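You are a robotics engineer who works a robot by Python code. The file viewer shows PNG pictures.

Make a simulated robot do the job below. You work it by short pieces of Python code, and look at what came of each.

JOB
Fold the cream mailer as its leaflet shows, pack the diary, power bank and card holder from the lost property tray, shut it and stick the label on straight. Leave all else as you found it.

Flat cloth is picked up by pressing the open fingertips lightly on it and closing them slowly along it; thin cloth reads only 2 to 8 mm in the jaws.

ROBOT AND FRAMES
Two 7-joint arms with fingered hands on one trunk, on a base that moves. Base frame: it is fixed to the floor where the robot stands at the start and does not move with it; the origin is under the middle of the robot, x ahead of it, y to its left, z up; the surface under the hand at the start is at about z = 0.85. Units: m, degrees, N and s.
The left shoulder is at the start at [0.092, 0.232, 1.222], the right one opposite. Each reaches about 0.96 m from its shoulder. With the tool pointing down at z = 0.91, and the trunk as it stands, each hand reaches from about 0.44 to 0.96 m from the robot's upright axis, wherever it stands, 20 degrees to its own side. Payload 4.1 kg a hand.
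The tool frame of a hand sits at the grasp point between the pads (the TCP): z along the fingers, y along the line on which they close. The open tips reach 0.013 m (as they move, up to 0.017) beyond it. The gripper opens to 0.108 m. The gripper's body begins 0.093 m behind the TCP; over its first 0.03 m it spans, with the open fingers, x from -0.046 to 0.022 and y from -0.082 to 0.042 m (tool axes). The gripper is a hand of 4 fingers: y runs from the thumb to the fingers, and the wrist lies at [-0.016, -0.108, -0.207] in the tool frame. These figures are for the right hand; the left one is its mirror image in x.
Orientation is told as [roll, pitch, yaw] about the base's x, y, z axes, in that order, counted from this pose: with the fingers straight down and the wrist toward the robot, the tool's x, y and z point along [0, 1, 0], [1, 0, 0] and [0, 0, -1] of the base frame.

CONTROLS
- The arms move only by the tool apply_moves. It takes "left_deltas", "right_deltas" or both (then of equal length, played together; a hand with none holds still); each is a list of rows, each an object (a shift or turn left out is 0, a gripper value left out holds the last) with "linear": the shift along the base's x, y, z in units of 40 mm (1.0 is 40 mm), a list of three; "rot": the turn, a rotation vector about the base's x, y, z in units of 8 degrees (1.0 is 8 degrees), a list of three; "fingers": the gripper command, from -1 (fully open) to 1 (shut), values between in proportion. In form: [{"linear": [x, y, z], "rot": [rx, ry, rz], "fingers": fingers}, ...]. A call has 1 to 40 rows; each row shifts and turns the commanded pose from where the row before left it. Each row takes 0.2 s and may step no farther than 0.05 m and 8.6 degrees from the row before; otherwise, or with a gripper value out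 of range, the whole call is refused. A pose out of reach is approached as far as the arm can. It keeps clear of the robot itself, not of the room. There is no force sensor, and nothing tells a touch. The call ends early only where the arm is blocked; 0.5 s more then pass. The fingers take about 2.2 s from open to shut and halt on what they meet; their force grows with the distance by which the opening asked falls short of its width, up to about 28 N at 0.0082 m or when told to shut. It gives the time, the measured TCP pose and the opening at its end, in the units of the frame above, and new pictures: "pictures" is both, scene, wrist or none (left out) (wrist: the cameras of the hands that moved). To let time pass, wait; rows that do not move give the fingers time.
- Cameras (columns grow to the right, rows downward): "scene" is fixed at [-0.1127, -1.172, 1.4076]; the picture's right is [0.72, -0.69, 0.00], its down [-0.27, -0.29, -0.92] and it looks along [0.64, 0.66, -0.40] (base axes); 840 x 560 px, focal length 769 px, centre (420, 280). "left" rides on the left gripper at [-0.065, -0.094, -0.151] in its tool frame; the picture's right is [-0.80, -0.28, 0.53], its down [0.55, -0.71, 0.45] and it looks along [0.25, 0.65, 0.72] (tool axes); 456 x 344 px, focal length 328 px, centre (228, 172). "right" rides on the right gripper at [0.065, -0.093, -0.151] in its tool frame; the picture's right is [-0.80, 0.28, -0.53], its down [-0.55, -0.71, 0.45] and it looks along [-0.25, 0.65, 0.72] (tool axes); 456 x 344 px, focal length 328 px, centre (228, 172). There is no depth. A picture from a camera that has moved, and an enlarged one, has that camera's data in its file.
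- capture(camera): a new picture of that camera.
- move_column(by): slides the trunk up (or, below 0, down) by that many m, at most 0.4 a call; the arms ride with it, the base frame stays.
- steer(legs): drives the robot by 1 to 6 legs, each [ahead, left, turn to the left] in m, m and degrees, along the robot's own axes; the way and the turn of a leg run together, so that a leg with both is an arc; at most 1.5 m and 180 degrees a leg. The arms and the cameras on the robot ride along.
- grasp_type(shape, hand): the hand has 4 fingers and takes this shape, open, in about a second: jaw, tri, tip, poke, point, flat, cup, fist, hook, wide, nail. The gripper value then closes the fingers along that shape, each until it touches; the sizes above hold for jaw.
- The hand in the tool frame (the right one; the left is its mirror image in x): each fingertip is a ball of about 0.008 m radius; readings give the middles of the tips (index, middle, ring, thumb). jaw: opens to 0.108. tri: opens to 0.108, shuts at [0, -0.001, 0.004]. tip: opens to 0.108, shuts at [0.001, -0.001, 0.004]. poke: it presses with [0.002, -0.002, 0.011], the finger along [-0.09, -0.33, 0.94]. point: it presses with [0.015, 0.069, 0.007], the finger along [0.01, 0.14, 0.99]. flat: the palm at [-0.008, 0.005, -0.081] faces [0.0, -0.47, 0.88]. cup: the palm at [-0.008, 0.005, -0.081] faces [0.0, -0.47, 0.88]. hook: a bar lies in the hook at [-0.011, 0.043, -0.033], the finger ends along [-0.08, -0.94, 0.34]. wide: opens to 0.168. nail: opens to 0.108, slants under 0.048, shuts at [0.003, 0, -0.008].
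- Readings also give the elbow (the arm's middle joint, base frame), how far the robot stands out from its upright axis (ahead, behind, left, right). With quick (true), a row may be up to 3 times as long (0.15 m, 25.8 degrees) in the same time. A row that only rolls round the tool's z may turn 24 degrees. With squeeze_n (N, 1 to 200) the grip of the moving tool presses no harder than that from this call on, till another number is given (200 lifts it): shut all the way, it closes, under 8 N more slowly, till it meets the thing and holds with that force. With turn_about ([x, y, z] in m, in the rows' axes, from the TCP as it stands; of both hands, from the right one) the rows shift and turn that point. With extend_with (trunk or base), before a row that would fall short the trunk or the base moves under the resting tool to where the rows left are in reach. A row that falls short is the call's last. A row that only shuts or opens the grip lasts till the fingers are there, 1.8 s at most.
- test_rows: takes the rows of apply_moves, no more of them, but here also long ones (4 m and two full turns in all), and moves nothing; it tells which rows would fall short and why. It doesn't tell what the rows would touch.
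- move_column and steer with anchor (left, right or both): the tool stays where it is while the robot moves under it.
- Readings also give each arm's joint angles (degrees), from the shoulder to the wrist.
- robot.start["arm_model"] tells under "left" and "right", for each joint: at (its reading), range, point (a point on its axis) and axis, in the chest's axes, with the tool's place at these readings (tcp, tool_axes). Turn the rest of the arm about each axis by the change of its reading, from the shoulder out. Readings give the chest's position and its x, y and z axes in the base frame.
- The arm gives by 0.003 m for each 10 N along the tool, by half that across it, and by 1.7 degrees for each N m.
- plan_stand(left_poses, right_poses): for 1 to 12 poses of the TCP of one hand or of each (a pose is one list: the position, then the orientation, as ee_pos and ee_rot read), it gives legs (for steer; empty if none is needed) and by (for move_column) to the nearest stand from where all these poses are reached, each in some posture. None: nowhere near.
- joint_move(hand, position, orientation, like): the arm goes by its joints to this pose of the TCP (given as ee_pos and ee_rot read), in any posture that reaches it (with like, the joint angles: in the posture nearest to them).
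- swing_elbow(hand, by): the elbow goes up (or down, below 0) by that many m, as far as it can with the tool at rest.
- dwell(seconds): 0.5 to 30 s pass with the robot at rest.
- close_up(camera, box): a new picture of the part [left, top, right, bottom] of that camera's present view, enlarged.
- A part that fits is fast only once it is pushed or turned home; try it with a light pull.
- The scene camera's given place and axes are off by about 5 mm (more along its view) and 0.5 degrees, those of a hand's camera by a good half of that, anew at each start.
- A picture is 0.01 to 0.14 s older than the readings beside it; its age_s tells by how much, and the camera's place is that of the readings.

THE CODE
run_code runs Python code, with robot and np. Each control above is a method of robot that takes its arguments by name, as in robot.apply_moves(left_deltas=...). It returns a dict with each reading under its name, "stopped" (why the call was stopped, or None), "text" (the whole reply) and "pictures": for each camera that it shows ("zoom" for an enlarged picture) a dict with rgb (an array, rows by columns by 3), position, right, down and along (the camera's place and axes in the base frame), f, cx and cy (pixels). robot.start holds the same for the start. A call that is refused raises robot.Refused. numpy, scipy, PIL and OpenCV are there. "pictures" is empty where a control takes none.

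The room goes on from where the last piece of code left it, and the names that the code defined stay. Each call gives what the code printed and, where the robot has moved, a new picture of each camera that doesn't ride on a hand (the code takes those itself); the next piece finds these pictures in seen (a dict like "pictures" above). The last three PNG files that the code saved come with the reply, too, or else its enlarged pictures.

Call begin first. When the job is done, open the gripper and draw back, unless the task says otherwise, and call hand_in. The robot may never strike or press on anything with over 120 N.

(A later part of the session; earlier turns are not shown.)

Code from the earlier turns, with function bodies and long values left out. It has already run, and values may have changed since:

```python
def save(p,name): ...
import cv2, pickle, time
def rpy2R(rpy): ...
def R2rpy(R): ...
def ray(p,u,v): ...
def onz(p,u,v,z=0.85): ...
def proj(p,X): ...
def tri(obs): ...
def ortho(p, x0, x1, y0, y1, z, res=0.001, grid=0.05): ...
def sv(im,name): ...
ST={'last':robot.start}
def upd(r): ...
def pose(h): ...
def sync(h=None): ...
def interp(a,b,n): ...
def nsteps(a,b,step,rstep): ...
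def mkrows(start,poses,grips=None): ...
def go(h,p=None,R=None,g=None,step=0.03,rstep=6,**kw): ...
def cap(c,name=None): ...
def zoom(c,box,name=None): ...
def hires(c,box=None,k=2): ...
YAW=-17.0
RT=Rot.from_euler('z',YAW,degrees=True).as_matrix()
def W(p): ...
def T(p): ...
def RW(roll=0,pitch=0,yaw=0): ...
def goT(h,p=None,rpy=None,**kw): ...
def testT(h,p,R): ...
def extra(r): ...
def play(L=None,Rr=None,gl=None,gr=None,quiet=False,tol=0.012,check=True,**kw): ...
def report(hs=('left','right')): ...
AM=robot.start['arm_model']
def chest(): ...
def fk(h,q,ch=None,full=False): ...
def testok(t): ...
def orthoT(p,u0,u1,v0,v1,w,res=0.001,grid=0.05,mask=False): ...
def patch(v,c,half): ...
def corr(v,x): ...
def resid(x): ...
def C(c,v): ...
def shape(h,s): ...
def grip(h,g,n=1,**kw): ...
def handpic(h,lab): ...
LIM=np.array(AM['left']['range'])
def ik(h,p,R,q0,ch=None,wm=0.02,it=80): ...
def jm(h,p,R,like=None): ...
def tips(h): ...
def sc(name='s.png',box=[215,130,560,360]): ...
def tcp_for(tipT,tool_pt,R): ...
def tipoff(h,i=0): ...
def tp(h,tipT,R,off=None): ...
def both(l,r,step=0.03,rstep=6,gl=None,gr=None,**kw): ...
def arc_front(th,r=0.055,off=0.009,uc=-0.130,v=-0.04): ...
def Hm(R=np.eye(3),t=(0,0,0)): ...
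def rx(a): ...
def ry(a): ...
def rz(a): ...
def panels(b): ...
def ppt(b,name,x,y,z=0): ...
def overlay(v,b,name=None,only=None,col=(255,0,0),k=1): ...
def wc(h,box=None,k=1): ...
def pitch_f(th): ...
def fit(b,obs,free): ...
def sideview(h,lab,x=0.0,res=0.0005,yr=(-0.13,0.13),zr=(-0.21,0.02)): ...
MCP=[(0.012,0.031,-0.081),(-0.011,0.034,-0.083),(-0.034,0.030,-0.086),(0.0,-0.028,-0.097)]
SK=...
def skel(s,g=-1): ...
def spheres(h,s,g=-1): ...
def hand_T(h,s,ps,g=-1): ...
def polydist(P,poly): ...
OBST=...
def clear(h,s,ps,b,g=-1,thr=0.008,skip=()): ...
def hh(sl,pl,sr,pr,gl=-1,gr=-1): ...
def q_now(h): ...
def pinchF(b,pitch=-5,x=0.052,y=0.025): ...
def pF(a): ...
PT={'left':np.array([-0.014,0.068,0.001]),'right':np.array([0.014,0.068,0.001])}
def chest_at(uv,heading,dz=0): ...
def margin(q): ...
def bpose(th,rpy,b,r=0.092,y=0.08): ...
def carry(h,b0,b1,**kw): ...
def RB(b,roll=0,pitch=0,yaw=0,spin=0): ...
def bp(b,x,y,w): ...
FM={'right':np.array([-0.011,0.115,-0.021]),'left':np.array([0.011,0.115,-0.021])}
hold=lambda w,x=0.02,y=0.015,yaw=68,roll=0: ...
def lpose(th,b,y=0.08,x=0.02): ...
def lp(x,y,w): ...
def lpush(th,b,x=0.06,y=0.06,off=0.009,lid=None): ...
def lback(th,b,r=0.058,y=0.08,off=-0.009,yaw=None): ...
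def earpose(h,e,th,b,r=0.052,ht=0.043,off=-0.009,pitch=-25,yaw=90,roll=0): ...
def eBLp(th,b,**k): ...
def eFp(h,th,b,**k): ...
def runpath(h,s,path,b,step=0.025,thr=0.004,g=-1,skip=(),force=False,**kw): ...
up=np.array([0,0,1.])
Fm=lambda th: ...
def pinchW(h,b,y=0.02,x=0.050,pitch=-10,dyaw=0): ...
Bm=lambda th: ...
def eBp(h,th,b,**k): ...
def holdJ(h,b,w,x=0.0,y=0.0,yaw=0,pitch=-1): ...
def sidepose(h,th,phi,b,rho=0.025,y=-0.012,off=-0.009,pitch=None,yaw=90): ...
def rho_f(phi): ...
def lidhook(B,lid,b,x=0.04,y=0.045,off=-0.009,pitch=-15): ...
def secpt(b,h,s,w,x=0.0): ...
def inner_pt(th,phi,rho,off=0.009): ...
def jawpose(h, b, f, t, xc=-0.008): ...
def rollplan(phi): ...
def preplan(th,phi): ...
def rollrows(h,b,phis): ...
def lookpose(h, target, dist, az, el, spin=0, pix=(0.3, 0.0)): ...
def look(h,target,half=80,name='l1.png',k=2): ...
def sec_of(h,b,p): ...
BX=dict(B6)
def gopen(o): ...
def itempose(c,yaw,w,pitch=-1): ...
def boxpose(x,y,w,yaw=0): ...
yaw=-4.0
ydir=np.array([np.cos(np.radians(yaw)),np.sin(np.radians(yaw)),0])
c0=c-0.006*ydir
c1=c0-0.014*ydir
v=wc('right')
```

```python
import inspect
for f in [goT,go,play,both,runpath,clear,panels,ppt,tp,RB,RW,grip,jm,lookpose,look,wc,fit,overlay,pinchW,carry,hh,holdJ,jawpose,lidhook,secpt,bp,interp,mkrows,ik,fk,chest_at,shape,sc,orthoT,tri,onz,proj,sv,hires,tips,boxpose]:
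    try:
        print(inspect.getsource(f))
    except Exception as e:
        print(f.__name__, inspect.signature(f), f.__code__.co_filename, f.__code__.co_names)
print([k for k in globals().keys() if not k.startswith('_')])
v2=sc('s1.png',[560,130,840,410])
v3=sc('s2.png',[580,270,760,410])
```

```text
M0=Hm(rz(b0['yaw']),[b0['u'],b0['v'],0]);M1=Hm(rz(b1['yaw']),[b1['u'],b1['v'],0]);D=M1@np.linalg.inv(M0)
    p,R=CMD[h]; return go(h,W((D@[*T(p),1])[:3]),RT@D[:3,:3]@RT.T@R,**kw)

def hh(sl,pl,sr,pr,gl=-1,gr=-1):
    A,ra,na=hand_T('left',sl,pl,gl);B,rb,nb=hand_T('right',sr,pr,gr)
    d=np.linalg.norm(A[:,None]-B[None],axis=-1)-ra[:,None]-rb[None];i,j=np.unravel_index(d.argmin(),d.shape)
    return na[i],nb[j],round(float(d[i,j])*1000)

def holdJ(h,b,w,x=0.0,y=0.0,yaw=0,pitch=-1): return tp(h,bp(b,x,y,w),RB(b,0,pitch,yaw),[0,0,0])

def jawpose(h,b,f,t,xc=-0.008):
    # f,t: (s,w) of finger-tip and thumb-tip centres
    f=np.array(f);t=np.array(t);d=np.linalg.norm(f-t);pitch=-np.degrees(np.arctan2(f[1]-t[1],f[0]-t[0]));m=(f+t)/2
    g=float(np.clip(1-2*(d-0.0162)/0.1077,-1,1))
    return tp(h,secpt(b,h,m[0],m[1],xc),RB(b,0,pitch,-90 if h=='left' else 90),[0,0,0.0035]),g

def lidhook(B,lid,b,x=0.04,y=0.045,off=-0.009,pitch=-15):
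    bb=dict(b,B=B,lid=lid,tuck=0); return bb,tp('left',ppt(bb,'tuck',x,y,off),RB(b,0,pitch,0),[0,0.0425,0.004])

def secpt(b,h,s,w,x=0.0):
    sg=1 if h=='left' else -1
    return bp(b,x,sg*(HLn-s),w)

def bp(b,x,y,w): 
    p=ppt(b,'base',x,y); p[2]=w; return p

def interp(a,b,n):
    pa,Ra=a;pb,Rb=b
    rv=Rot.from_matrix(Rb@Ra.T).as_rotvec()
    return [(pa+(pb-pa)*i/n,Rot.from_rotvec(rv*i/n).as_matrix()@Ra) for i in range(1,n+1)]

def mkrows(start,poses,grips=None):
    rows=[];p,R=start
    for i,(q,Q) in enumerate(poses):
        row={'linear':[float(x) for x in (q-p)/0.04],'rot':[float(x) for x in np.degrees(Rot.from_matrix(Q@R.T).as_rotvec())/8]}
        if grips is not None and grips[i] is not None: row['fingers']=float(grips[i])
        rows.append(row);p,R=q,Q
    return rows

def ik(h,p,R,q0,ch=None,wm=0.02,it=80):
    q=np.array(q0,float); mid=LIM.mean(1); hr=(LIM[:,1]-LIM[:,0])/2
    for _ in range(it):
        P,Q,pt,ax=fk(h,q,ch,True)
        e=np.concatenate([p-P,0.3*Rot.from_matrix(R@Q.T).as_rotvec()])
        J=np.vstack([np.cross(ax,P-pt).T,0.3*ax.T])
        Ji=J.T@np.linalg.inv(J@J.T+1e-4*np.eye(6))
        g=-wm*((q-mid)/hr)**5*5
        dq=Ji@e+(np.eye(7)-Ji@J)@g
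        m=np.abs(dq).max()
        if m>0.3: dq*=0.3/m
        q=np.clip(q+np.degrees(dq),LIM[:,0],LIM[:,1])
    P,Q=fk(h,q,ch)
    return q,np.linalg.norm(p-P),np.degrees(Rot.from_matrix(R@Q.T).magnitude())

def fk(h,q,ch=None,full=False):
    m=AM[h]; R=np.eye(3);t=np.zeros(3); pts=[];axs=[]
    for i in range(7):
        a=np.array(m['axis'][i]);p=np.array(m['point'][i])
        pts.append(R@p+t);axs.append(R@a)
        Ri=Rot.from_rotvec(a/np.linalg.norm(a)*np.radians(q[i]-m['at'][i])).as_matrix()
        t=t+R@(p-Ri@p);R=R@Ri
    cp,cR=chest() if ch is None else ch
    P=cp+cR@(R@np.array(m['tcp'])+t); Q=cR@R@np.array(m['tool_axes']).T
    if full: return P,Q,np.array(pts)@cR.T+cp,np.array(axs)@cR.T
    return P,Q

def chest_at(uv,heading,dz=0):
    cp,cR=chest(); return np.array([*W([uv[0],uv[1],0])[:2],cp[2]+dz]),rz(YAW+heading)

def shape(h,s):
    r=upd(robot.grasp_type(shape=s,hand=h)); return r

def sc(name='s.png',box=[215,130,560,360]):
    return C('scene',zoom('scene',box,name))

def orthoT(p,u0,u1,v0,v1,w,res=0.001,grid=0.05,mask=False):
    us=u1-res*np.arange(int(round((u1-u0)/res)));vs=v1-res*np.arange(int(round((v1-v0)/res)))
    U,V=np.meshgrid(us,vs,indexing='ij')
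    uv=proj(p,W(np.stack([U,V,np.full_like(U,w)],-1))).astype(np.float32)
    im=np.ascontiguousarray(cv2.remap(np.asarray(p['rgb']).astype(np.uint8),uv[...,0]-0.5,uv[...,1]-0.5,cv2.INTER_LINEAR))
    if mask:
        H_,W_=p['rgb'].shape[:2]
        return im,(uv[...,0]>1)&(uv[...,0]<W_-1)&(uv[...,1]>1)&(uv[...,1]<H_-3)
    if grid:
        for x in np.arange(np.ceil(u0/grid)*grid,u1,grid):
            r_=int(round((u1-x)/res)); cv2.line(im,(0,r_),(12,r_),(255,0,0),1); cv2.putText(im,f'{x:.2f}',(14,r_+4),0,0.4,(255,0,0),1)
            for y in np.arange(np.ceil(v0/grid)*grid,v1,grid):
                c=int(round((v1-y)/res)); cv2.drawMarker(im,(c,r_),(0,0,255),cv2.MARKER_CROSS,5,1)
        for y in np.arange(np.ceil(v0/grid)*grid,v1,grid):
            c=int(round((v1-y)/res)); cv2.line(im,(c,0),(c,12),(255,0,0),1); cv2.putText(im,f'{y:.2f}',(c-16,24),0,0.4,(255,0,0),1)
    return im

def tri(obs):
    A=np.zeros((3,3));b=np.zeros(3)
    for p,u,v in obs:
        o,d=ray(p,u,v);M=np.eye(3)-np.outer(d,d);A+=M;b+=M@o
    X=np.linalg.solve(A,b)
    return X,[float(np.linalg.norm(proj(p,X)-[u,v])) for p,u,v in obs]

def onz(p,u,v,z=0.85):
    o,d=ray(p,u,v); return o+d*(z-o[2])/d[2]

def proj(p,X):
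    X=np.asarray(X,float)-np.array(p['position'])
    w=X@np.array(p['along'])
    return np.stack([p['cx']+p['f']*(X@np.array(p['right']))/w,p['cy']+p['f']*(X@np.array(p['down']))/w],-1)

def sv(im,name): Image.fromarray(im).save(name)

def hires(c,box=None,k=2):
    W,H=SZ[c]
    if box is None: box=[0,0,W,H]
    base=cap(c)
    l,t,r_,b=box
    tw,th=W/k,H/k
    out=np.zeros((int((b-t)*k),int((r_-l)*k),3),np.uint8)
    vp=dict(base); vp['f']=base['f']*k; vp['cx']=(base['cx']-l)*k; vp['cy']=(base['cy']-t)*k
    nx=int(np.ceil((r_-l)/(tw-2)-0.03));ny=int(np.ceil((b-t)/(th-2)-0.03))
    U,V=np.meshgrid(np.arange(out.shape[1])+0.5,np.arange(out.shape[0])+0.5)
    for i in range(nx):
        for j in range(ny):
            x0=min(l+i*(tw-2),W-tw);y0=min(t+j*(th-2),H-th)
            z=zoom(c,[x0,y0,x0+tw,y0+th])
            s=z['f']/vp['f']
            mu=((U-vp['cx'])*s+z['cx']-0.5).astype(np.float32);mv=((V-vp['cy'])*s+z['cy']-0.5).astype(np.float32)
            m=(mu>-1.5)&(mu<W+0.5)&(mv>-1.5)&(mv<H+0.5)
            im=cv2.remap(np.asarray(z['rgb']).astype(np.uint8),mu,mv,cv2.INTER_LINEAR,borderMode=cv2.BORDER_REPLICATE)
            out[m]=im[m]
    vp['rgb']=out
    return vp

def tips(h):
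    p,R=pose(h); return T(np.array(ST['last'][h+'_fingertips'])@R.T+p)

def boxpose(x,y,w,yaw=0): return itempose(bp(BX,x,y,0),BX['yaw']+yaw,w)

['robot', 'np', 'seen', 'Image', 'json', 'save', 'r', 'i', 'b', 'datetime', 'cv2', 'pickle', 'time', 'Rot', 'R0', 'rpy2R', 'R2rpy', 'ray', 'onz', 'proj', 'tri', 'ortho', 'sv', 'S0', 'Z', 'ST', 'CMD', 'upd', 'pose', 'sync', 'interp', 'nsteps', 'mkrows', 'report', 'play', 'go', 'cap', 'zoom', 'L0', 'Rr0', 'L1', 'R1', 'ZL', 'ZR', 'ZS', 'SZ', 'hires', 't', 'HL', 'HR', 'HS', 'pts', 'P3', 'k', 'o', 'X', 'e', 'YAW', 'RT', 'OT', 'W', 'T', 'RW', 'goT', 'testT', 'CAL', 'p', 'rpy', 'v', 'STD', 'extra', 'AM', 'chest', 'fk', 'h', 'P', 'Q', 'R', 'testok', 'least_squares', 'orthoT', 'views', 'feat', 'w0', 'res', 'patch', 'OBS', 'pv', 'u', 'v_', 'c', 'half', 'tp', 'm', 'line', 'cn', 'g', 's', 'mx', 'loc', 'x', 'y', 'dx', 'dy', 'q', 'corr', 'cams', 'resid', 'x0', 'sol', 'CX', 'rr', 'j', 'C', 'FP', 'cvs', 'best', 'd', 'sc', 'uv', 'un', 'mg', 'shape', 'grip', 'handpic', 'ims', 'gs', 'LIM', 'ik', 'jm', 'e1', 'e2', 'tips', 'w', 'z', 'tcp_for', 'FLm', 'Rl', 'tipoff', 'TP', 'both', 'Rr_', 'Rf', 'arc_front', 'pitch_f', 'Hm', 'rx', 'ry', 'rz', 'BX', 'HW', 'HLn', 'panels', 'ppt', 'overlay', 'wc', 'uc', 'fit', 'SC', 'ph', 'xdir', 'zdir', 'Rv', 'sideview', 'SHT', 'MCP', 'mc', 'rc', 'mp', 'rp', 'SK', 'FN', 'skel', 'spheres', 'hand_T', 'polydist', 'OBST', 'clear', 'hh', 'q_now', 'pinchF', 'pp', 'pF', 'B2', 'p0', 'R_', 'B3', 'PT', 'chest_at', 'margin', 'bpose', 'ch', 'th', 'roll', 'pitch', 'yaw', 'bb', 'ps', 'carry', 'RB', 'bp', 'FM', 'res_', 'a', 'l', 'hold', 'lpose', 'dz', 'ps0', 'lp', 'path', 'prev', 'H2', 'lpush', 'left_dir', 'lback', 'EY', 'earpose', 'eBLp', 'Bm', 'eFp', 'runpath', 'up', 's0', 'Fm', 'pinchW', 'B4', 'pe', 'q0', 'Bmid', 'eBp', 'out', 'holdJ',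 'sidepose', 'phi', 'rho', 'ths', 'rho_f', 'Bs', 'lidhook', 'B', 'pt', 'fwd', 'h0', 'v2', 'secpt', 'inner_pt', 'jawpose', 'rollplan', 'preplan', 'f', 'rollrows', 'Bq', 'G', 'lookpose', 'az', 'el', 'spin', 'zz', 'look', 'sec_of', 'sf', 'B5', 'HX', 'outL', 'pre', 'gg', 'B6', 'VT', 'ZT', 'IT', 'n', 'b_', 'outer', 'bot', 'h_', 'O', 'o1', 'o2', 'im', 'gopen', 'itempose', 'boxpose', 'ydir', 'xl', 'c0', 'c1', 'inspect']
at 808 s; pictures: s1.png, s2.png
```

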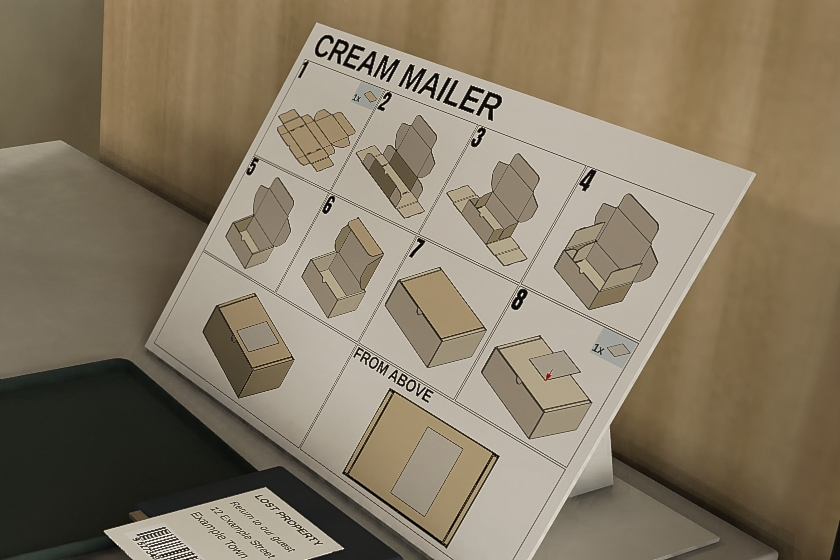

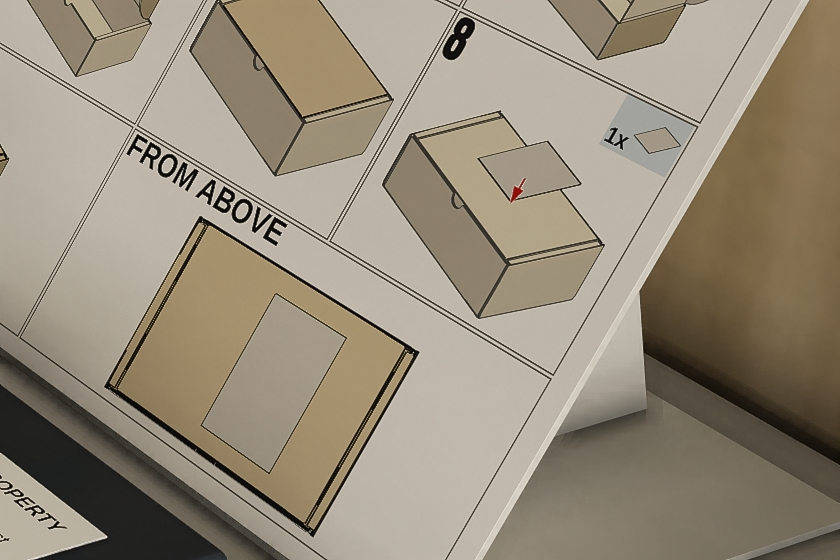

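```python
print(up,PT,FM,OBST,LIM)
print(MCP)
for k in SK: print(k,np.round(np.array(SK[k][0]),3).tolist(),np.round(SK[k][1],3))
print(list(ST['last'].keys()))
z=zoom('scene',[600,310,680,410])
src=np.float32([[200,217],[418,352],[313,535],[106,386]])
dst=np.float32([[100,100],[100+235*3,100],[100+235*3,100+152.4*3],[100,100+152.4*3]])
Hh=cv2.getPerspectiveTransform(src,dst)
im=cv2.warpPerspective(v3['rgb'].astype(np.uint8),Hh,(905,660),flags=cv2.INTER_CUBIC); sv(im,'lf.png')
lab=cv2.perspectiveTransform(np.float32([[[276,293],[346,338],[269,473],[202,426]]]),Hh)[0]
print((lab-100)/3-[117.5,76.2])
```

```text
[0. 0. 1.] {'left': array([-0.014,  0.068,  0.001]), 'right': array([0.014, 0.068, 0.001])} {'right': array([-0.011,  0.115, -0.021]), 'left': array([ 0.011,  0.115, -0.021])} {'table': ([-0.15, -0.74, -0.9], [0.386, 0.253, 0.0012]), 'tray': ([-0.115, -0.55, 0], [0.13, -0.31, 0.005]), 'wall': ([0.39, -1, 0], [0.6, 0.2, 1.5]), 'disp': ([-0.03, -0.73, 0], [0.1, -0.6, 0.09]), 'leaf': ([0.175, -0.715, 0], [0.39, -0.275, 0.12]), 'leaf2': ([0.23, -0.715, 0], [0.39, -0.275, 0.3])} [[ -66.  170.]
 [ -23.  147.]
 [-147.  147.]
 [   2.  144.]
 [-164.  164.]
 [-115.  115.]
 [-172.  172.]]
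[(0.012, 0.031, -0.081), (-0.011, 0.034, -0.083), (-0.034, 0.03, -0.086), (0.0, -0.028, -0.097)]
('point', -1) [[[0.057, -0.043], [0.066, -0.017], [0.068, 0.001]], [[0.025, -0.031], [-0.005, -0.04], [-0.008, -0.061]], [[0.019, -0.036], [-0.01, -0.047], [-0.011, -0.068]], [[-0.018, -0.055], [0.012, -0.03], [0.034, -0.029]]] [ 0.014 -0.01  -0.026  0.011]
('poke', -1) [[[0.022, -0.036], [0.006, -0.013], [0.0, 0.003]], [[0.034, -0.031], [0.003, -0.033], [-0.004, -0.051]], [[0.027, -0.035], [-0.003, -0.039], [-0.008, -0.06]], [[-0.045, -0.056], [-0.02, -0.029], [-0.003, -0.044]]] [ 0.002 -0.009 -0.027  0.006]
('flat', -1) [[[0.07, -0.055], [0.092, -0.038], [0.104, -0.026]], [[0.078, -0.054], [0.101, -0.034], [0.115, -0.021]], [[0.073, -0.057], [0.095, -0.037], [0.105, -0.026]], [[0.008, -0.065], [0.036, -0.044], [0.053, -0.03]]] [ 0.012 -0.011 -0.035  0.014]
('jaw', -1) [[[0.049, -0.039], [0.058, -0.013], [0.062, 0.004]], [[0.069, -0.042], [0.07, -0.012], [0.062, 0.004]], [[0.062, -0.045], [0.068, -0.015], [0.062, 0.0]], [[-0.043, -0.054], [-0.054, -0.019], [-0.061, 0.002]]] [ 0.009 -0.01  -0.028 -0.007]
('jaw', 0.5) [[[0.04, -0.036], [0.03, -0.011], [0.021, 0.004]], [[0.055, -0.036], [0.038, -0.008], [0.022, 0.004]], [[0.048, -0.038], [0.038, -0.009], [0.022, 0.0]], [[-0.041, -0.054], [-0.03, -0.018], [-0.022, 0.004]]] [ 0.008 -0.01  -0.028 -0.001]
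('jaw', 1) [[[0.033, -0.035], [0.019, -0.01], [0.009, 0.004]], [[0.046, -0.034], [0.026, -0.008], [0.009, 0.004]], [[0.04, -0.036], [0.026, -0.009], [0.009, 0.0]], [[-0.036, -0.053], [-0.02, -0.018], [-0.009, 0.003]]] [ 0.009 -0.01  -0.028  0.001]
('tip', -1) [[[0.046, -0.039], [0.055, -0.012], [0.06, 0.005]], [[0.034, -0.031], [0.003, -0.033], [-0.004, -0.051]], [[0.027, -0.035], [-0.003, -0.039], [-0.008, -0.06]], [[-0.043, -0.054], [-0.054, -0.019], [-0.061, 0.002]]] [ 0.    -0.009 -0.027 -0.007]
('tip', 0.8) [[[0.036, -0.036], [0.022, -0.01], [0.014, 0.006]], [[0.034, -0.031], [0.003, -0.033], [-0.004, -0.051]], [[0.027, -0.035], [-0.003, -0.039], [-0.008, -0.06]], [[-0.032, -0.053], [-0.022, -0.017], [-0.014, 0.002]]] [ 0.002 -0.009 -0.027  0.   ]
('tip', 1) [[[0.032, -0.036], [0.017, -0.01], [0.008, 0.005]], [[0.034, -0.031], [0.003, -0.033], [-0.004, -0.051]], [[0.027, -0.035], [-0.003, -0.039], [-0.008, -0.06]], [[-0.03, -0.053], [-0.018, -0.017], [-0.009, 0.002]]] [ 0.002 -0.009 -0.027  0.   ]
('nail', -1) [[[0.054, -0.043], [0.044, -0.017], [0.029, -0.008]], [[0.034, -0.031], [0.003, -0.033], [-0.004, -0.051]], [[0.027, -0.035], [-0.003, -0.039], [-0.008, -0.06]], [[-0.042, -0.054], [-0.05, -0.018], [-0.03, -0.009]]] [ 0.001 -0.009 -0.027  0.   ]
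('hook', -1) [[[0.066, -0.05], [0.064, -0.024], [0.052, -0.013]], [[0.072, -0.046], [0.058, -0.017], [0.04, -0.011]], [[0.066, -0.049], [0.054, -0.02], [0.034, -0.017]], [[0.004, -0.063], [0.029, -0.036], [0.044, -0.021]]] [ 0.01  -0.012 -0.031  0.012]
('wide', -1) [[[0.072, -0.058], [0.087, -0.036], [0.091, -0.019]], [[0.084, -0.066], [0.097, -0.038], [0.091, -0.02]], [[0.078, -0.064], [0.094, -0.038], [0.092, -0.022]], [[-0.046, -0.056], [-0.069, -0.026], [-0.09, -0.016]]] [ 0.008 -0.009 -0.028 -0.01 ]
('fist', -1) [[[0.051, -0.039], [0.034, -0.018], [0.015, -0.018]], [[0.025, -0.031], [-0.005, -0.04], [-0.008, -0.061]], [[0.019, -0.036], [-0.01, -0.047], [-0.011, -0.068]], [[-0.028, -0.052], [0.001, -0.026], [0.021, -0.031]]] [ 0.009 -0.011 -0.026  0.008]
['stopped', 'text', 'time_s', 'left_ee_pos', 'left_ee_rot', 'left_width', 'left_shape', 'left_fingertips', 'left_joint angles', 'left_elbow', 'right_ee_pos', 'right_ee_rot', 'right_width', 'right_shape', 'right_fingertips', 'right_joint angles', 'right_elbow', "right joints allow a turn about the tool's z of", 'trunk travel left (down, up)', 'robot x, y, heading', 'stands out', 'chest position', 'chest axes', 'pictures']
[[-17.4957 -57.6558]
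 [ 57.788  -57.1483]
 [ 57.6432  57.7294]
 [-16.7464  57.9736]]
at 808 s; pictures: lf.png
```

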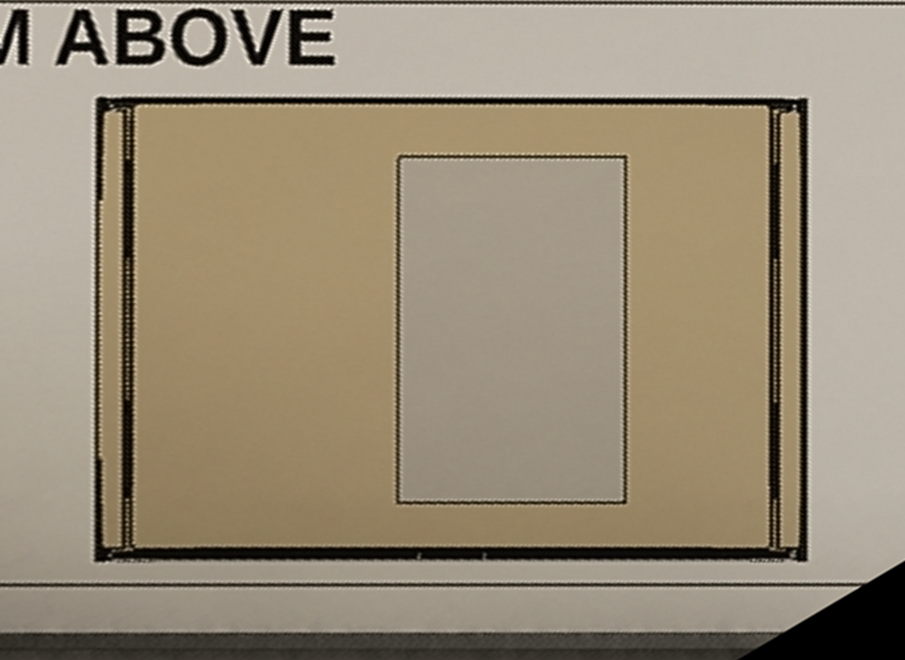

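```python
print(ST['last']['robot x, y, heading'], ST['last']['trunk travel left (down, up)'], ST['last']['stands out'])
print(np.round(AM['right']['axis'],2)); 
P_,Q_,pts_,ax_=fk('right',q_now('right'),None,True); print('J7 axis in tool',Q_.T@ax_[6], 'wrist',Q_.T@(pts_[5]-P_))
runpath('right','jaw',[(W([-0.10,-0.10,0.30]),RW(0,-10,10))],BX,g=-0.3)
r=upd(robot.steer(legs=[[0,0.14,0]])); sync('left'); sync('right'); report()
print(T([*r['robot x, y, heading'][:2],0.85]), r['robot x, y, heading'][2]-YAW, r['stopped'])
sv(wc('left',k=2)['rgb'],'l.png'); sv(wc('right',k=2)['rgb'],'r.png')
```

```text
[0.0292, -0.0126, -17.4] [-0.841, 0.099] [0.679, 0.289, 0.692, 0.329]
[[-0.   -0.95  0.3 ]
 [-1.   -0.01 -0.04]
 [-0.03 -0.58  0.81]
 [ 0.59  0.65  0.48]
 [ 0.61  0.04 -0.79]
 [ 0.8   0.01  0.61]
 [ 0.61 -0.   -0.8 ]]
J7 axis in tool [0.     0.6019 0.7988] wrist [-0.0163 -0.1082 -0.2069]
right T [-0.1005 -0.1001  0.2995] rpyT [  0.2 -10.   10.1] w 0.0719 err mm [-0.5 -0.1 -0.5] deg [0.2 0.  0.1] J [59.4, 22.7, -58.2, 124.7, 21.7, -106.8, 75.4]
left T [-0.1192  0.4981  0.2993] rpyT [ -0.1 -10.  -30. ] w 0.0327 err mm [0. 0. 0.] deg [0. 0. 0.] J [-3.6, 91.0, 4.6, 113.1, 99.7, -44.1, -11.4]
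right T [-0.1008  0.0396  0.2994] rpyT [ -0.2 -10.1  10.1] w 0.0719 err mm [0. 0. 0.] deg [0. 0. 0.] J [59.5, 22.8, -58.4, 124.8, 21.5, -107.0, 75.3]
[-0.6703 -0.0011  0.    ] 0.1999999999999993 None
at 812 s; pictures: scene, l.png, r.png
```

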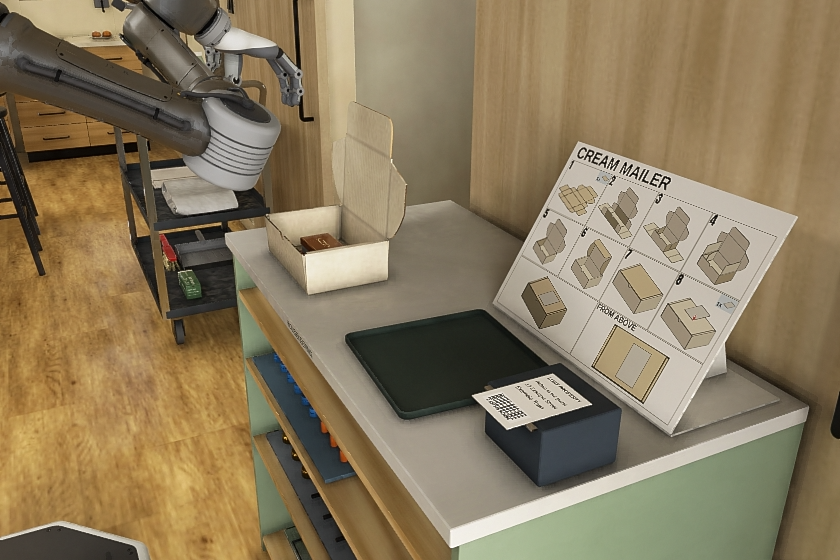

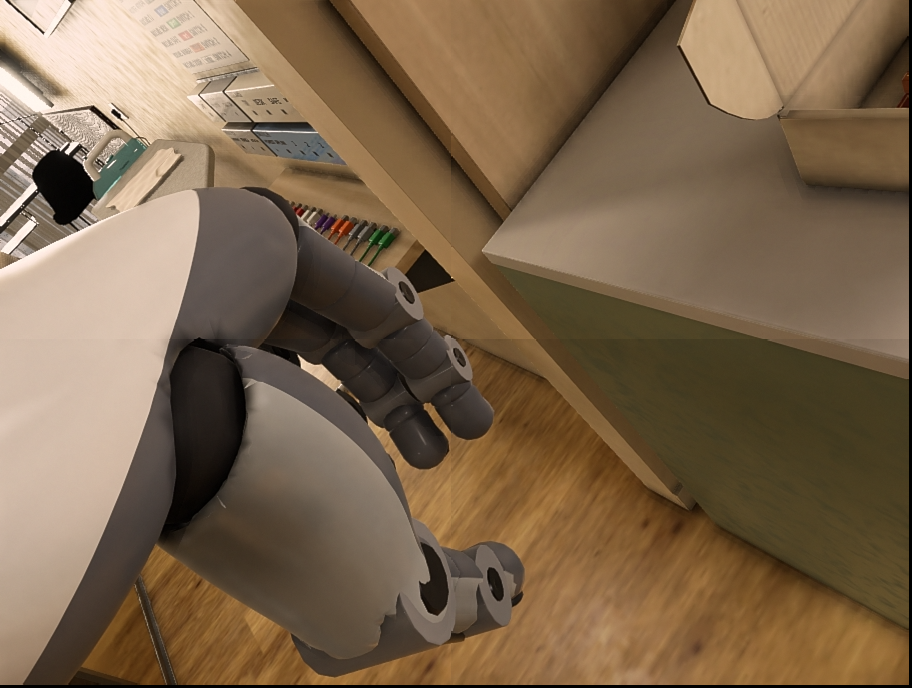

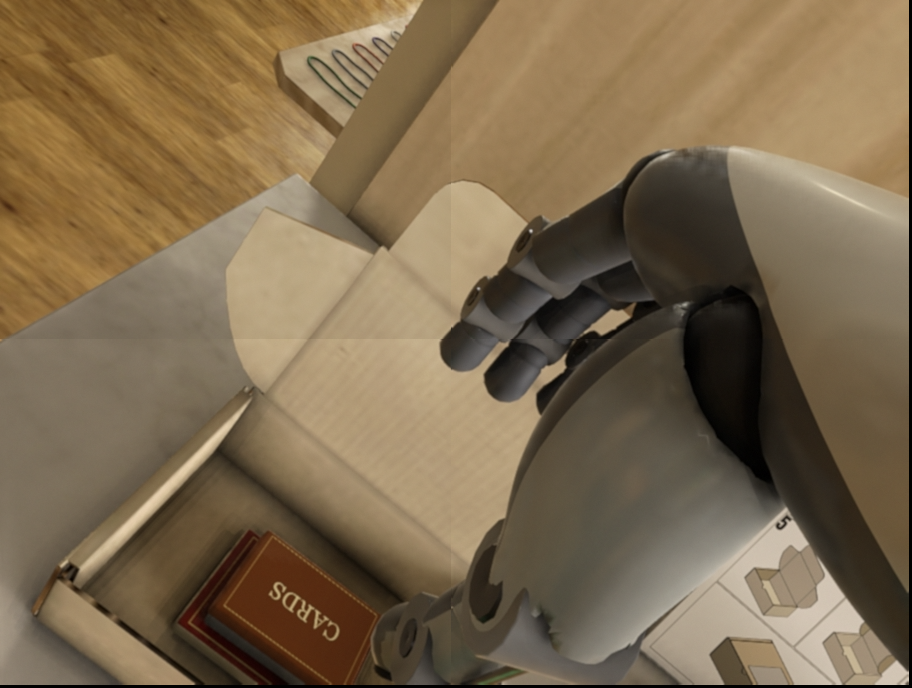

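```python
SB=[240,80,450,300]
v=sc(None,[200,80,530,300]); overlay(v,BX,'o1.png',only=['lid','tuck','dL','dR','sR','F','B'])
vr=wc('right',k=2); overlay(vr,BX,'o2.png',only=['lid','tuck','dL','dR','sL','F','B'])
def pinchP(b,name,x,y,lead=0,tilt=0):
    # jaw pinch on a flap: fingers on the outer face, thumb on the inner, tool z toward the crease
    M=panels(b)[name][0]
    Rp=M[:3,:3]@ry(-lead)@rz(tilt)
    Rt=np.stack([Rp[:,1],-Rp[:,2],-Rp[:,0]],1)
    R=RT@Rt
    return tp('right',ppt(b,name,x,y),R,[0,0,0.003])
def simpath(h,poses,q=None,ch=None,every=1):
    q=q_now(h) if q is None else q
    for i,(p,R) in enumerate(poses):
        q,e,er=ik(h,p,R,q,ch)
        if i%every==0 or i==len(poses)-1:
            el=T(fk(h,q,ch,True)[2][3]); wr=T(fk(h,q,ch,True)[2][5])
            print(i,np.round(q).astype(int),round(e*1000,1),round(er,1),'elbow',np.round(el,2),'wrist',np.round(wr,2))
    return q
ps=[pinchP(dict(BX,tuck=a),'tuck',0.03,-0.02,lead=12) for a in range(0,101,10)]
print('tuck'); q=simpath('right',ps)
for a,p in zip(range(0,101,10),ps): print(a,clear('right','jaw',p,dict(BX,tuck=a),g=1,thr=0.006))
ps=[pinchP(dict(BX,dR=a,tuck=60),'dR',0.035,0.09,lead=10) for a in range(0,101,10)]
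print('dR'); q=simpath('right',ps)
for a,p in zip(range(0,101,10),ps): print(a,clear('right','jaw',p,dict(BX,dR=a,tuck=60),g=1,thr=0.006))
```

```text
tuck
0 [ 68  30 -66  94  30 -80  77] 0.0 0.0 elbow [-0.23 -0.33  0.39] wrist [-0.06 -0.04  0.44]
1 [ 66  32 -70  99  17 -79  83] 0.0 0.0 elbow [-0.24 -0.34  0.38] wrist [-0.1  -0.04  0.42]
2 [ 58  29 -67 100   0 -79  83] 0.0 0.0 elbow [-0.26 -0.34  0.33] wrist [-0.13 -0.04  0.38]
3 [ 48  24 -60  99 -19 -75  78] 0.0 0.0 elbow [-0.3  -0.33  0.26] wrist [-0.16 -0.04  0.35]
4 [ 39  19 -54  96 -37 -67  78] 0.0 0.0 elbow [-0.34 -0.31  0.21] wrist [-0.17 -0.04  0.3 ]
5 [ 33  17 -51  91 -56 -58  86] 0.0 0.0 elbow [-0.37 -0.3   0.18] wrist [-0.19 -0.04  0.26]
6 [ 31  16 -50  84 -74 -55 100] 0.0 0.0 elbow [-0.38 -0.3   0.18] wrist [-0.19 -0.04  0.22]
7 [ 33  18 -55  77 -87 -61 115] 0.0 0.0 elbow [-0.37 -0.31  0.18] wrist [-0.18 -0.04  0.17]
8 [ 37  18 -61  68 -95 -71 127] 0.0 0.0 elbow [-0.35 -0.31  0.2 ] wrist [-0.17 -0.04  0.13]
9 [  40   15  -65   56 -100  -82  137] 0.0 0.0 elbow [-0.33 -0.28  0.21] wrist [-0.15 -0.04  0.09]
10 [  44   10  -67   39 -105  -93  147] 0.0 0.0 elbow [-0.32 -0.24  0.22] wrist [-0.12 -0.04  0.05]
0 {'tuck': ('rngT', -0.8, 'out')}
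10 {'tuck': ('rngT', -0.8, 'out')}
20 {'tuck': ('rngT', -0.8, 'out')}
30 {'tuck': ('rngT', -0.8, 'out')}
40 {'tuck': ('rngT', -0.8, 'out')}
50 {'tuck': ('rngT', -0.8, 'out')}
60 {'tuck': ('rngT', -0.8, 'out')}
70 {'tuck': ('rngT', -0.8, 'out')}
80 {'tuck': ('rngT', -0.8, 'out')}
90 {'F': ('wrist', -10.4, 'out'), 'tuck': ('rngT', -0.8, 'out')}
100 {'base': ('wrist', -7.6, 'in'), 'F': ('wrist', -37.1, 'out'), 'tuck': ('rngT', -0.8, 'out'), 'table': ('wrist', -13.4)}
dR
0 [ 42  48 -69  84  70  20  87] 0.0 0.0 elbow [-0.35 -0.47  0.31] wrist [-0.08 -0.33  0.16]
1 [ 19  26 -23  92  59 -13  66] 0.0 0.0 elbow [-0.44 -0.39  0.17] wrist [-0.11 -0.3   0.16]
2 [ 14  11 -12  95  31 -19  75] 0.0 0.0 elbow [-0.48 -0.3   0.13] wrist [-0.14 -0.27  0.16]
3 [ 11   0  -8  95   5 -19  87] 0.0 0.0 elbow [-0.5  -0.23  0.11] wrist [-0.17 -0.23  0.17]
4 [  9 -10  -4  92 -24 -15 104] 0.0 0.0 elbow [-0.52 -0.17  0.12] wrist [-0.19 -0.18  0.17]
5 [  9 -23   6  86 -62  -9 128] 0.1 0.0 elbow [-0.52 -0.09  0.14] wrist [-0.2  -0.14  0.17]
6 [ 20 -23  31  94 -58  -1  96] 215.8 26.7 elbow [-0.47 -0.1   0.15] wrist [-0.19 -0.27  0.21]
7 [ 24 -23  30 118  -6   9  11] 404.0 66.9 elbow [-0.45 -0.09  0.16] wrist [-0.22 -0.31  0.3 ]
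8 [ 18  -4 -24  95 106  71 -27] 0.0 0.0 elbow [-0.46 -0.19  0.13] wrist [-0.18 -0.    0.17]
9 [ 24  -7 -26  87 100  84 -22] 0.0 0.0 elbow [-0.43 -0.16  0.15] wrist [-0.16  0.04  0.16]
10 [ 30 -13 -23  75  94  93 -18] 0.0 0.0 elbow [-0.41 -0.13  0.17] wrist [-0.13  0.07  0.16]
0 {'dR': ('rngT', -0.7, 'out')}
10 {'dR': ('rngT', -0.7, 'out')}
20 {'dR': ('rngT', -0.7, 'out')}
30 {'dR': ('rngT', -0.7, 'out')}
40 {'dR': ('rngT', -0.7, 'out')}
50 {'dR': ('rngT', -0.7, 'out')}
60 {'dR': ('rngT', -0.7, 'out')}
70 {'dR': ('rngT', -0.7, 'out')}
80 {'dR': ('rngT', -0.7, 'out')}
90 {'dR': ('rngT', -0.7, 'out')}
100 {'dR': ('rngT', -0.7, 'out')}
at 812 s; pictures: o1.png, o2.png
```

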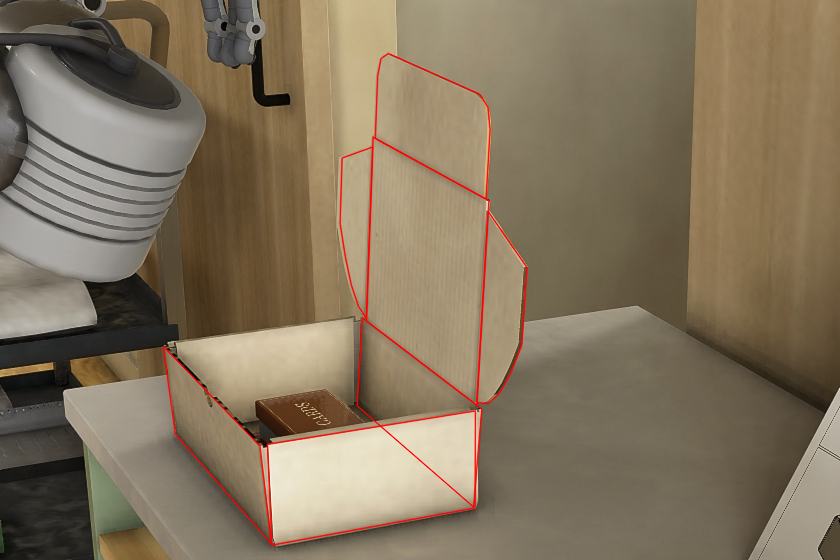

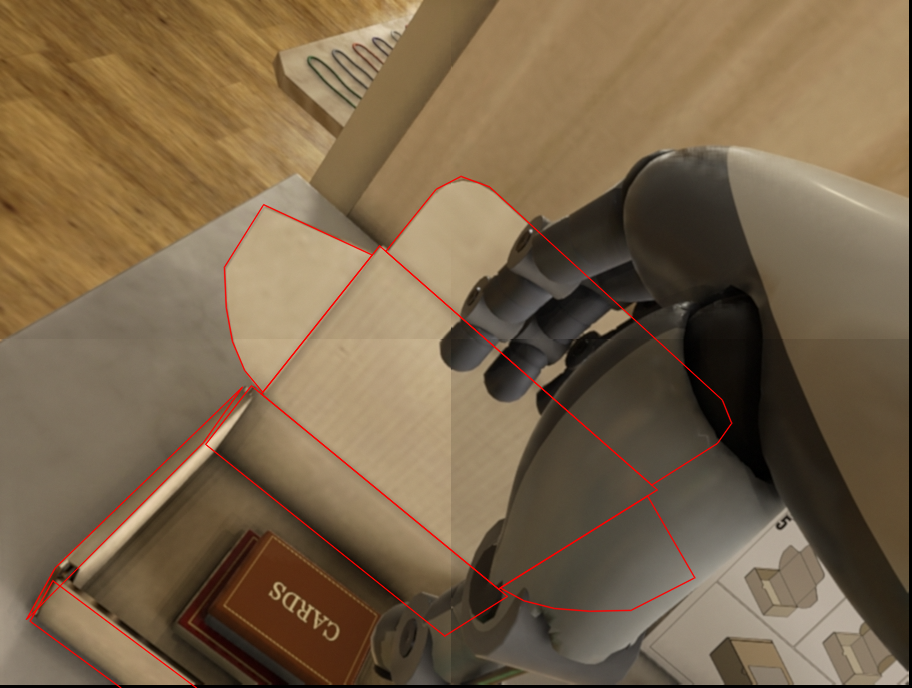

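```python
def evalpath(h,poses,bs,q0,g=1,s='jaw',ign=(),ch=None):
    q=np.array(q0,float);qs=[];worst={};emax=0
    for (p,R),b in zip(poses,bs):
        q,e,er=ik(h,p,R,q,ch,it=60 if not qs else 25);qs.append(q);emax=max(emax,e*1000+er)
        for k,v in clear(h,s,(p,R),b,g=g,thr=0.012).items():
            if k in ign: continue
            if k not in worst or v[1]<worst[k][1]: worst[k]=v[:2]
    qs=np.array(qs)
    return dict(err=round(emax,1),marg=round(min(margin(x) for x in qs)),dq=round(np.abs(np.diff(qs,axis=0)).max()),q0=np.round(qs[0]).astype(int).tolist(),q1=np.round(qs[-1]).astype(int).tolist(),cl=worst)
A=list(range(0,96,8))
for h in ('right','left'):
  for tk in (0,55):
    for tilt in (0,20,35,50,65,80):
        bs=[dict(BX,dR=a,tuck=tk) for a in A]
        ps=[pinchP(b,'dR',0.04,0.095,lead=10,tilt=tilt) for b in bs]
        print(h,tk,tilt,evalpath(h,ps,bs,[50,40,-60,90,40,-60,70] if h=='right' else [40,50,-40,90,50,-70,40],ign=('dR',)))
```

```text
right 0 0 {'err': np.float64(876.5), 'marg': 0, 'dq': 69, 'q0': [43, 49, -69, 84, 70, 20, 87], 'q1': [106, -23, 147, 82, -52, 49, 64], 'cl': {}}
right 0 20 {'err': np.float64(0.0), 'marg': 11, 'dq': 24, 'q0': [33, 43, -40, 92, 63, -20, 71], 'q1': [25, -12, -25, 74, -69, -86, 153], 'cl': {}}
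right 0 35 {'err': np.float64(0.0), 'marg': 9, 'dq': 17, 'q0': [36, 43, -41, 95, 50, -35, 76], 'q1': [31, -14, -21, 75, -59, -94, 138], 'cl': {}}
right 0 50 {'err': np.float64(0.0), 'marg': 7, 'dq': 11, 'q0': [42, 44, -45, 96, 44, -48, 78], 'q1': [38, -16, -14, 72, -53, -103, 125], 'cl': {}}
right 0 65 {'err': np.float64(0.0), 'marg': 1, 'dq': 20, 'q0': [50, 44, -53, 96, 41, -60, 79], 'q1': [47, -18, -4, 64, -50, -110, 116], 'cl': {}}
right 0 80 {'err': np.float64(0.0), 'marg': 3, 'dq': 10, 'q0': [58, 42, -62, 94, 41, -70, 79], 'q1': [92, 22, -102, 75, 88, -98, 169], 'cl': {}}
right 55 0 {'err': np.float64(876.5), 'marg': 0, 'dq': 69, 'q0': [43, 49, -69, 84, 70, 20, 87], 'q1': [106, -23, 147, 82, -52, 49, 64], 'cl': {}}
right 55 20 {'err': np.float64(0.0), 'marg': 11, 'dq': 24, 'q0': [33, 43, -40, 92, 63, -20, 71], 'q1': [25, -12, -25, 74, -69, -86, 153], 'cl': {}}
right 55 35 {'err': np.float64(0.0), 'marg': 9, 'dq': 17, 'q0': [36, 43, -41, 95, 50, -35, 76], 'q1': [31, -14, -21, 75, -59, -94, 138], 'cl': {}}
right 55 50 {'err': np.float64(0.0), 'marg': 7, 'dq': 11, 'q0': [42, 44, -45, 96, 44, -48, 78], 'q1': [38, -16, -14, 72, -53, -103, 125], 'cl': {}}
right 55 65 {'err': np.float64(0.0), 'marg': 1, 'dq': 20, 'q0': [50, 44, -53, 96, 41, -60, 79], 'q1': [47, -18, -4, 64, -50, -110, 116], 'cl': {'tuck': ('thb0', 3.7)}}
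right 55 80 {'err': np.float64(0.0), 'marg': 3, 'dq': 10, 'q0': [58, 42, -62, 94, 41, -70, 79], 'q1': [92, 22, -102, 75, 88, -98, 169], 'cl': {'tuck': ('thb0', -15.2)}}
left 0 0 {'err': np.float64(168.0), 'marg': 0, 'dq': 40, 'q0': [87, -20, -145, 28, 80, -94, 40], 'q1': [49, 25, -75, 79, -68, -24, 40], 'cl': {}}
left 0 20 {'err': np.float64(1012.5), 'marg': 0, 'dq': 120, 'q0': [91, -21, -144, 26, 84, -85, 46], 'q1': [69, 31, -77, 95, 164, 32, 172], 'cl': {}}
left 0 35 {'err': np.float64(1213.7), 'marg': 0, 'dq': 146, 'q0': [93, -20, -136, 26, 84, -78, 49], 'q1': [48, 20, -57, 96, 27, -43, -36], 'cl': {}}
left 0 50 {'err': np.float64(8.7), 'marg': 3, 'dq': 21, 'q0': [93, -20, -122, 25, 80, -71, 52], 'q1': [73, 30, -84, 92, 49, -30, -14], 'cl': {}}
left 0 65 {'err': np.float64(0.0), 'marg': 16, 'dq': 16, 'q0': [83, -7, -81, 42, 43, -77, 55], 'q1': [73, 26, -73, 83, 79, -43, -35], 'cl': {}}
left 0 80 {'err': np.float64(0.0), 'marg': 25, 'dq': 14, 'q0': [78, 2, -73, 56, 41, -74, 61], 'q1': [73, 17, -61, 66, 92, -61, -47], 'cl': {'lid': ('rngT', 11.2), 'tuck': ('palm', 5.8)}}
left 55 0 {'err': np.float64(168.0), 'marg': 0, 'dq': 40, 'q0': [87, -20, -145, 28, 80, -94, 40], 'q1': [49, 25, -75, 79, -68, -24, 40], 'cl': {}}
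left 55 20 {'err': np.float64(1012.5), 'marg': 0, 'dq': 120, 'q0': [91, -21, -144, 26, 84, -85, 46], 'q1': [69, 31, -77, 95, 164, 32, 172], 'cl': {}}
left 55 35 {'err': np.float64(1213.7), 'marg': 0, 'dq': 146, 'q0': [93, -20, -136, 26, 84, -78, 49], 'q1': [48, 20, -57, 96, 27, -43, -36], 'cl': {}}
left 55 50 {'err': np.float64(8.7), 'marg': 3, 'dq': 21, 'q0': [93, -20, -122, 25, 80, -71, 52], 'q1': [73, 30, -84, 92, 49, -30, -14], 'cl': {}}
left 55 65 {'err': np.float64(0.0), 'marg': 16, 'dq': 16, 'q0': [83, -7, -81, 42, 43, -77, 55], 'q1': [73, 26, -73, 83, 79, -43, -35], 'cl': {'tuck': ('thb0', 4.0)}}
left 55 80 {'err': np.float64(0.0), 'marg': 25, 'dq': 14, 'q0': [78, 2, -73, 56, 41, -74, 61], 'q1': [73, 17, -61, 66, 92, -61, -47], 'cl': {'lid': ('rngT', 11.2), 'tuck': ('thb0', -15.1)}}
at 812 s; pictures: none, as the robot has not moved
```

```python
pT=pinchP(BX,'tuck',0.035,-0.03,lead=10)
above=(pT[0]+up*0.06,pT[1])
runpath('right','jaw',[(W([-0.06,-0.02,0.33]),RW(0,-10,0)),above],BX,g=-0.3)
grip('right',0.2)
runpath('right','jaw',[pT],BX,g=0.2,step=0.015)
v=sc('s.png',[200,20,530,240]); look('right',ppt(BX,'tuck',0.035,-0.03),110,'r.png')
def tuckplan(th):
    lead=10 if th<=50 else 10-(th-50)*0.65
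    return pinchP(dict(BX,tuck=th),'tuck',0.035,-0.03,lead=lead)
for a in (50,70,80,92): print(a,clear('right','jaw',tuckplan(a),dict(BX,tuck=a),g=1,thr=0.03))
simpath('right',[tuckplan(a) for a in range(0,93,4)],every=4)
```

```text
right T [ 0.0746 -0.0305  0.3195] rpyT [-0.1 -6.  -0.1] w 0.0719 err mm [ 0.7 -0.5  0.7] deg [-0.1  0.1 -0.1] J [66.7, 26.1, -50.2, 95.1, 30.7, -92.5, 64.8]
right T [ 0.0744 -0.0292  0.2578] rpyT [-0.2 -6.1 -0.1] w 0.0446 err mm [ 0.5  0.8 -1. ] deg [-0.2  0.  -0.1] J [61.6, 25.0, -53.0, 93.6, 25.7, -87.6, 65.8]
50 {'lid': ('thbT', 25.6, 'in'), 'tuck': ('rngT', -0.7, 'out')}
70 {'lid': ('idxT', 25.7, 'in'), 'tuck': ('midT', -0.1, 'out')}
80 {'lid': ('idxT', 24.7, 'in'), 'tuck': ('midT', -0.3, 'out')}
92 {'lid': ('idxT', 23.4, 'in'), 'tuck': ('midT', -0.7, 'out')}
0 [ 69  32 -65  95  34 -81  76] 0.0 0.0 elbow [-0.23 -0.34  0.4 ] wrist [-0.06 -0.05  0.45]
4 [ 65  34 -71 102  12 -79  86] 0.0 0.0 elbow [-0.24 -0.36  0.38] wrist [-0.11 -0.05  0.41]
8 [ 43  21 -53 100 -21 -74  71] 0.0 0.0 elbow [-0.32 -0.32  0.23] wrist [-0.16 -0.05  0.35]
12 [ 31  15 -47  95 -50 -58  77] 0.0 0.0 elbow [-0.38 -0.3   0.18] wrist [-0.19 -0.05  0.28]
16 [ 28  15 -47  91 -63 -53  87] 0.0 0.0 elbow [-0.39 -0.3   0.17] wrist [-0.19 -0.05  0.25]
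20 [ 28  16 -48  87 -74 -53  97] 0.0 0.0 elbow [-0.4  -0.31  0.16] wrist [-0.2  -0.05  0.21]
23 [ 29  17 -50  83 -81 -55 106] 0.0 0.0 elbow [-0.39 -0.31  0.17] wrist [-0.2  -0.05  0.19]
at 817 s; pictures: scene, s.png, r.png
```

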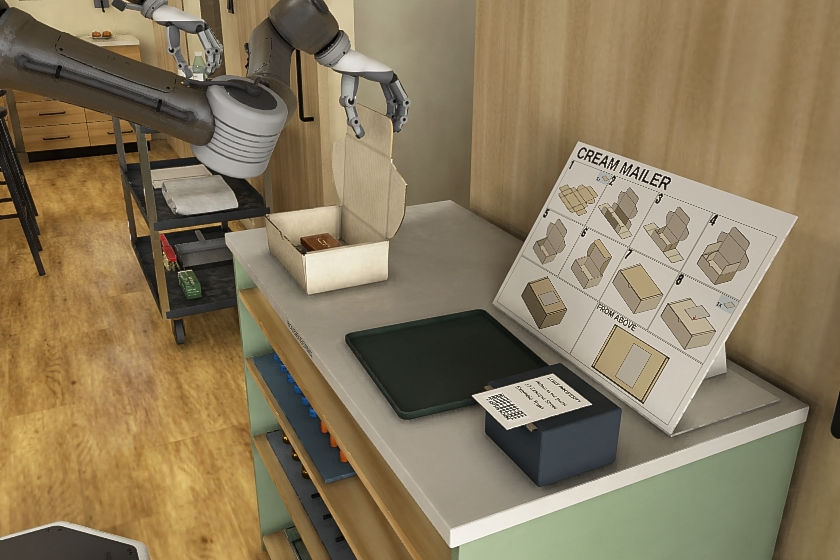

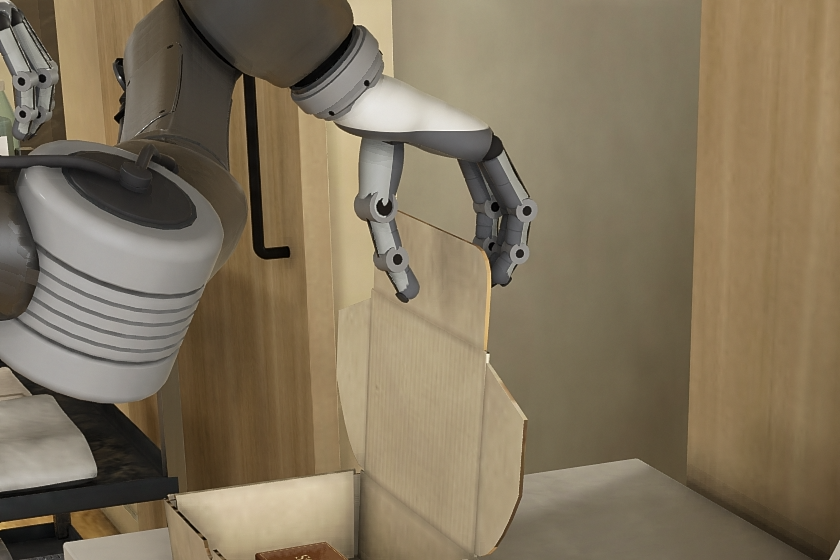

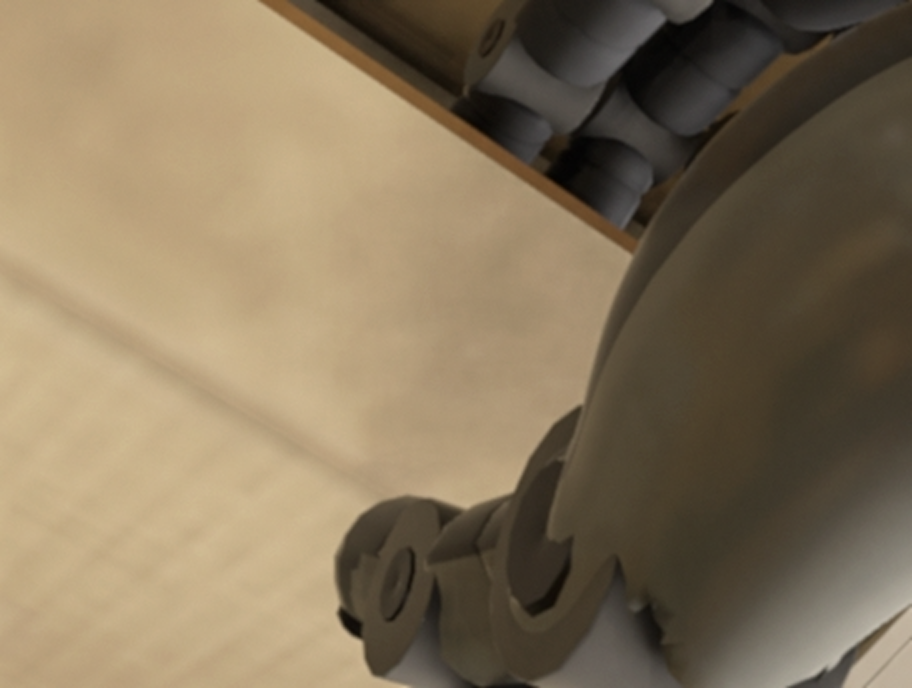

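```python
grip('right',0.7); r=grip('right',1,2,squeeze_n=24); print(r['right_width'])
play(Rr=[tuckplan(a) for a in range(3,52,3)])
v=sc(None,[200,60,530,280]); overlay(v,dict(BX,tuck=51),'o1.png',only=['lid','tuck','sR'])
```

```text
0.0
right T [ 0.0408 -0.0302  0.2491] rpyT [ -0.1 -56.3   0.4] w 0.0 err mm [-2.9 -0.2  2.8] deg [-0.1  0.2  0.3] J [45.7, 28.3, -69.4, 96.6, -43.0, -73.0, 96.0]
at 825 s; pictures: scene, o1.png
```

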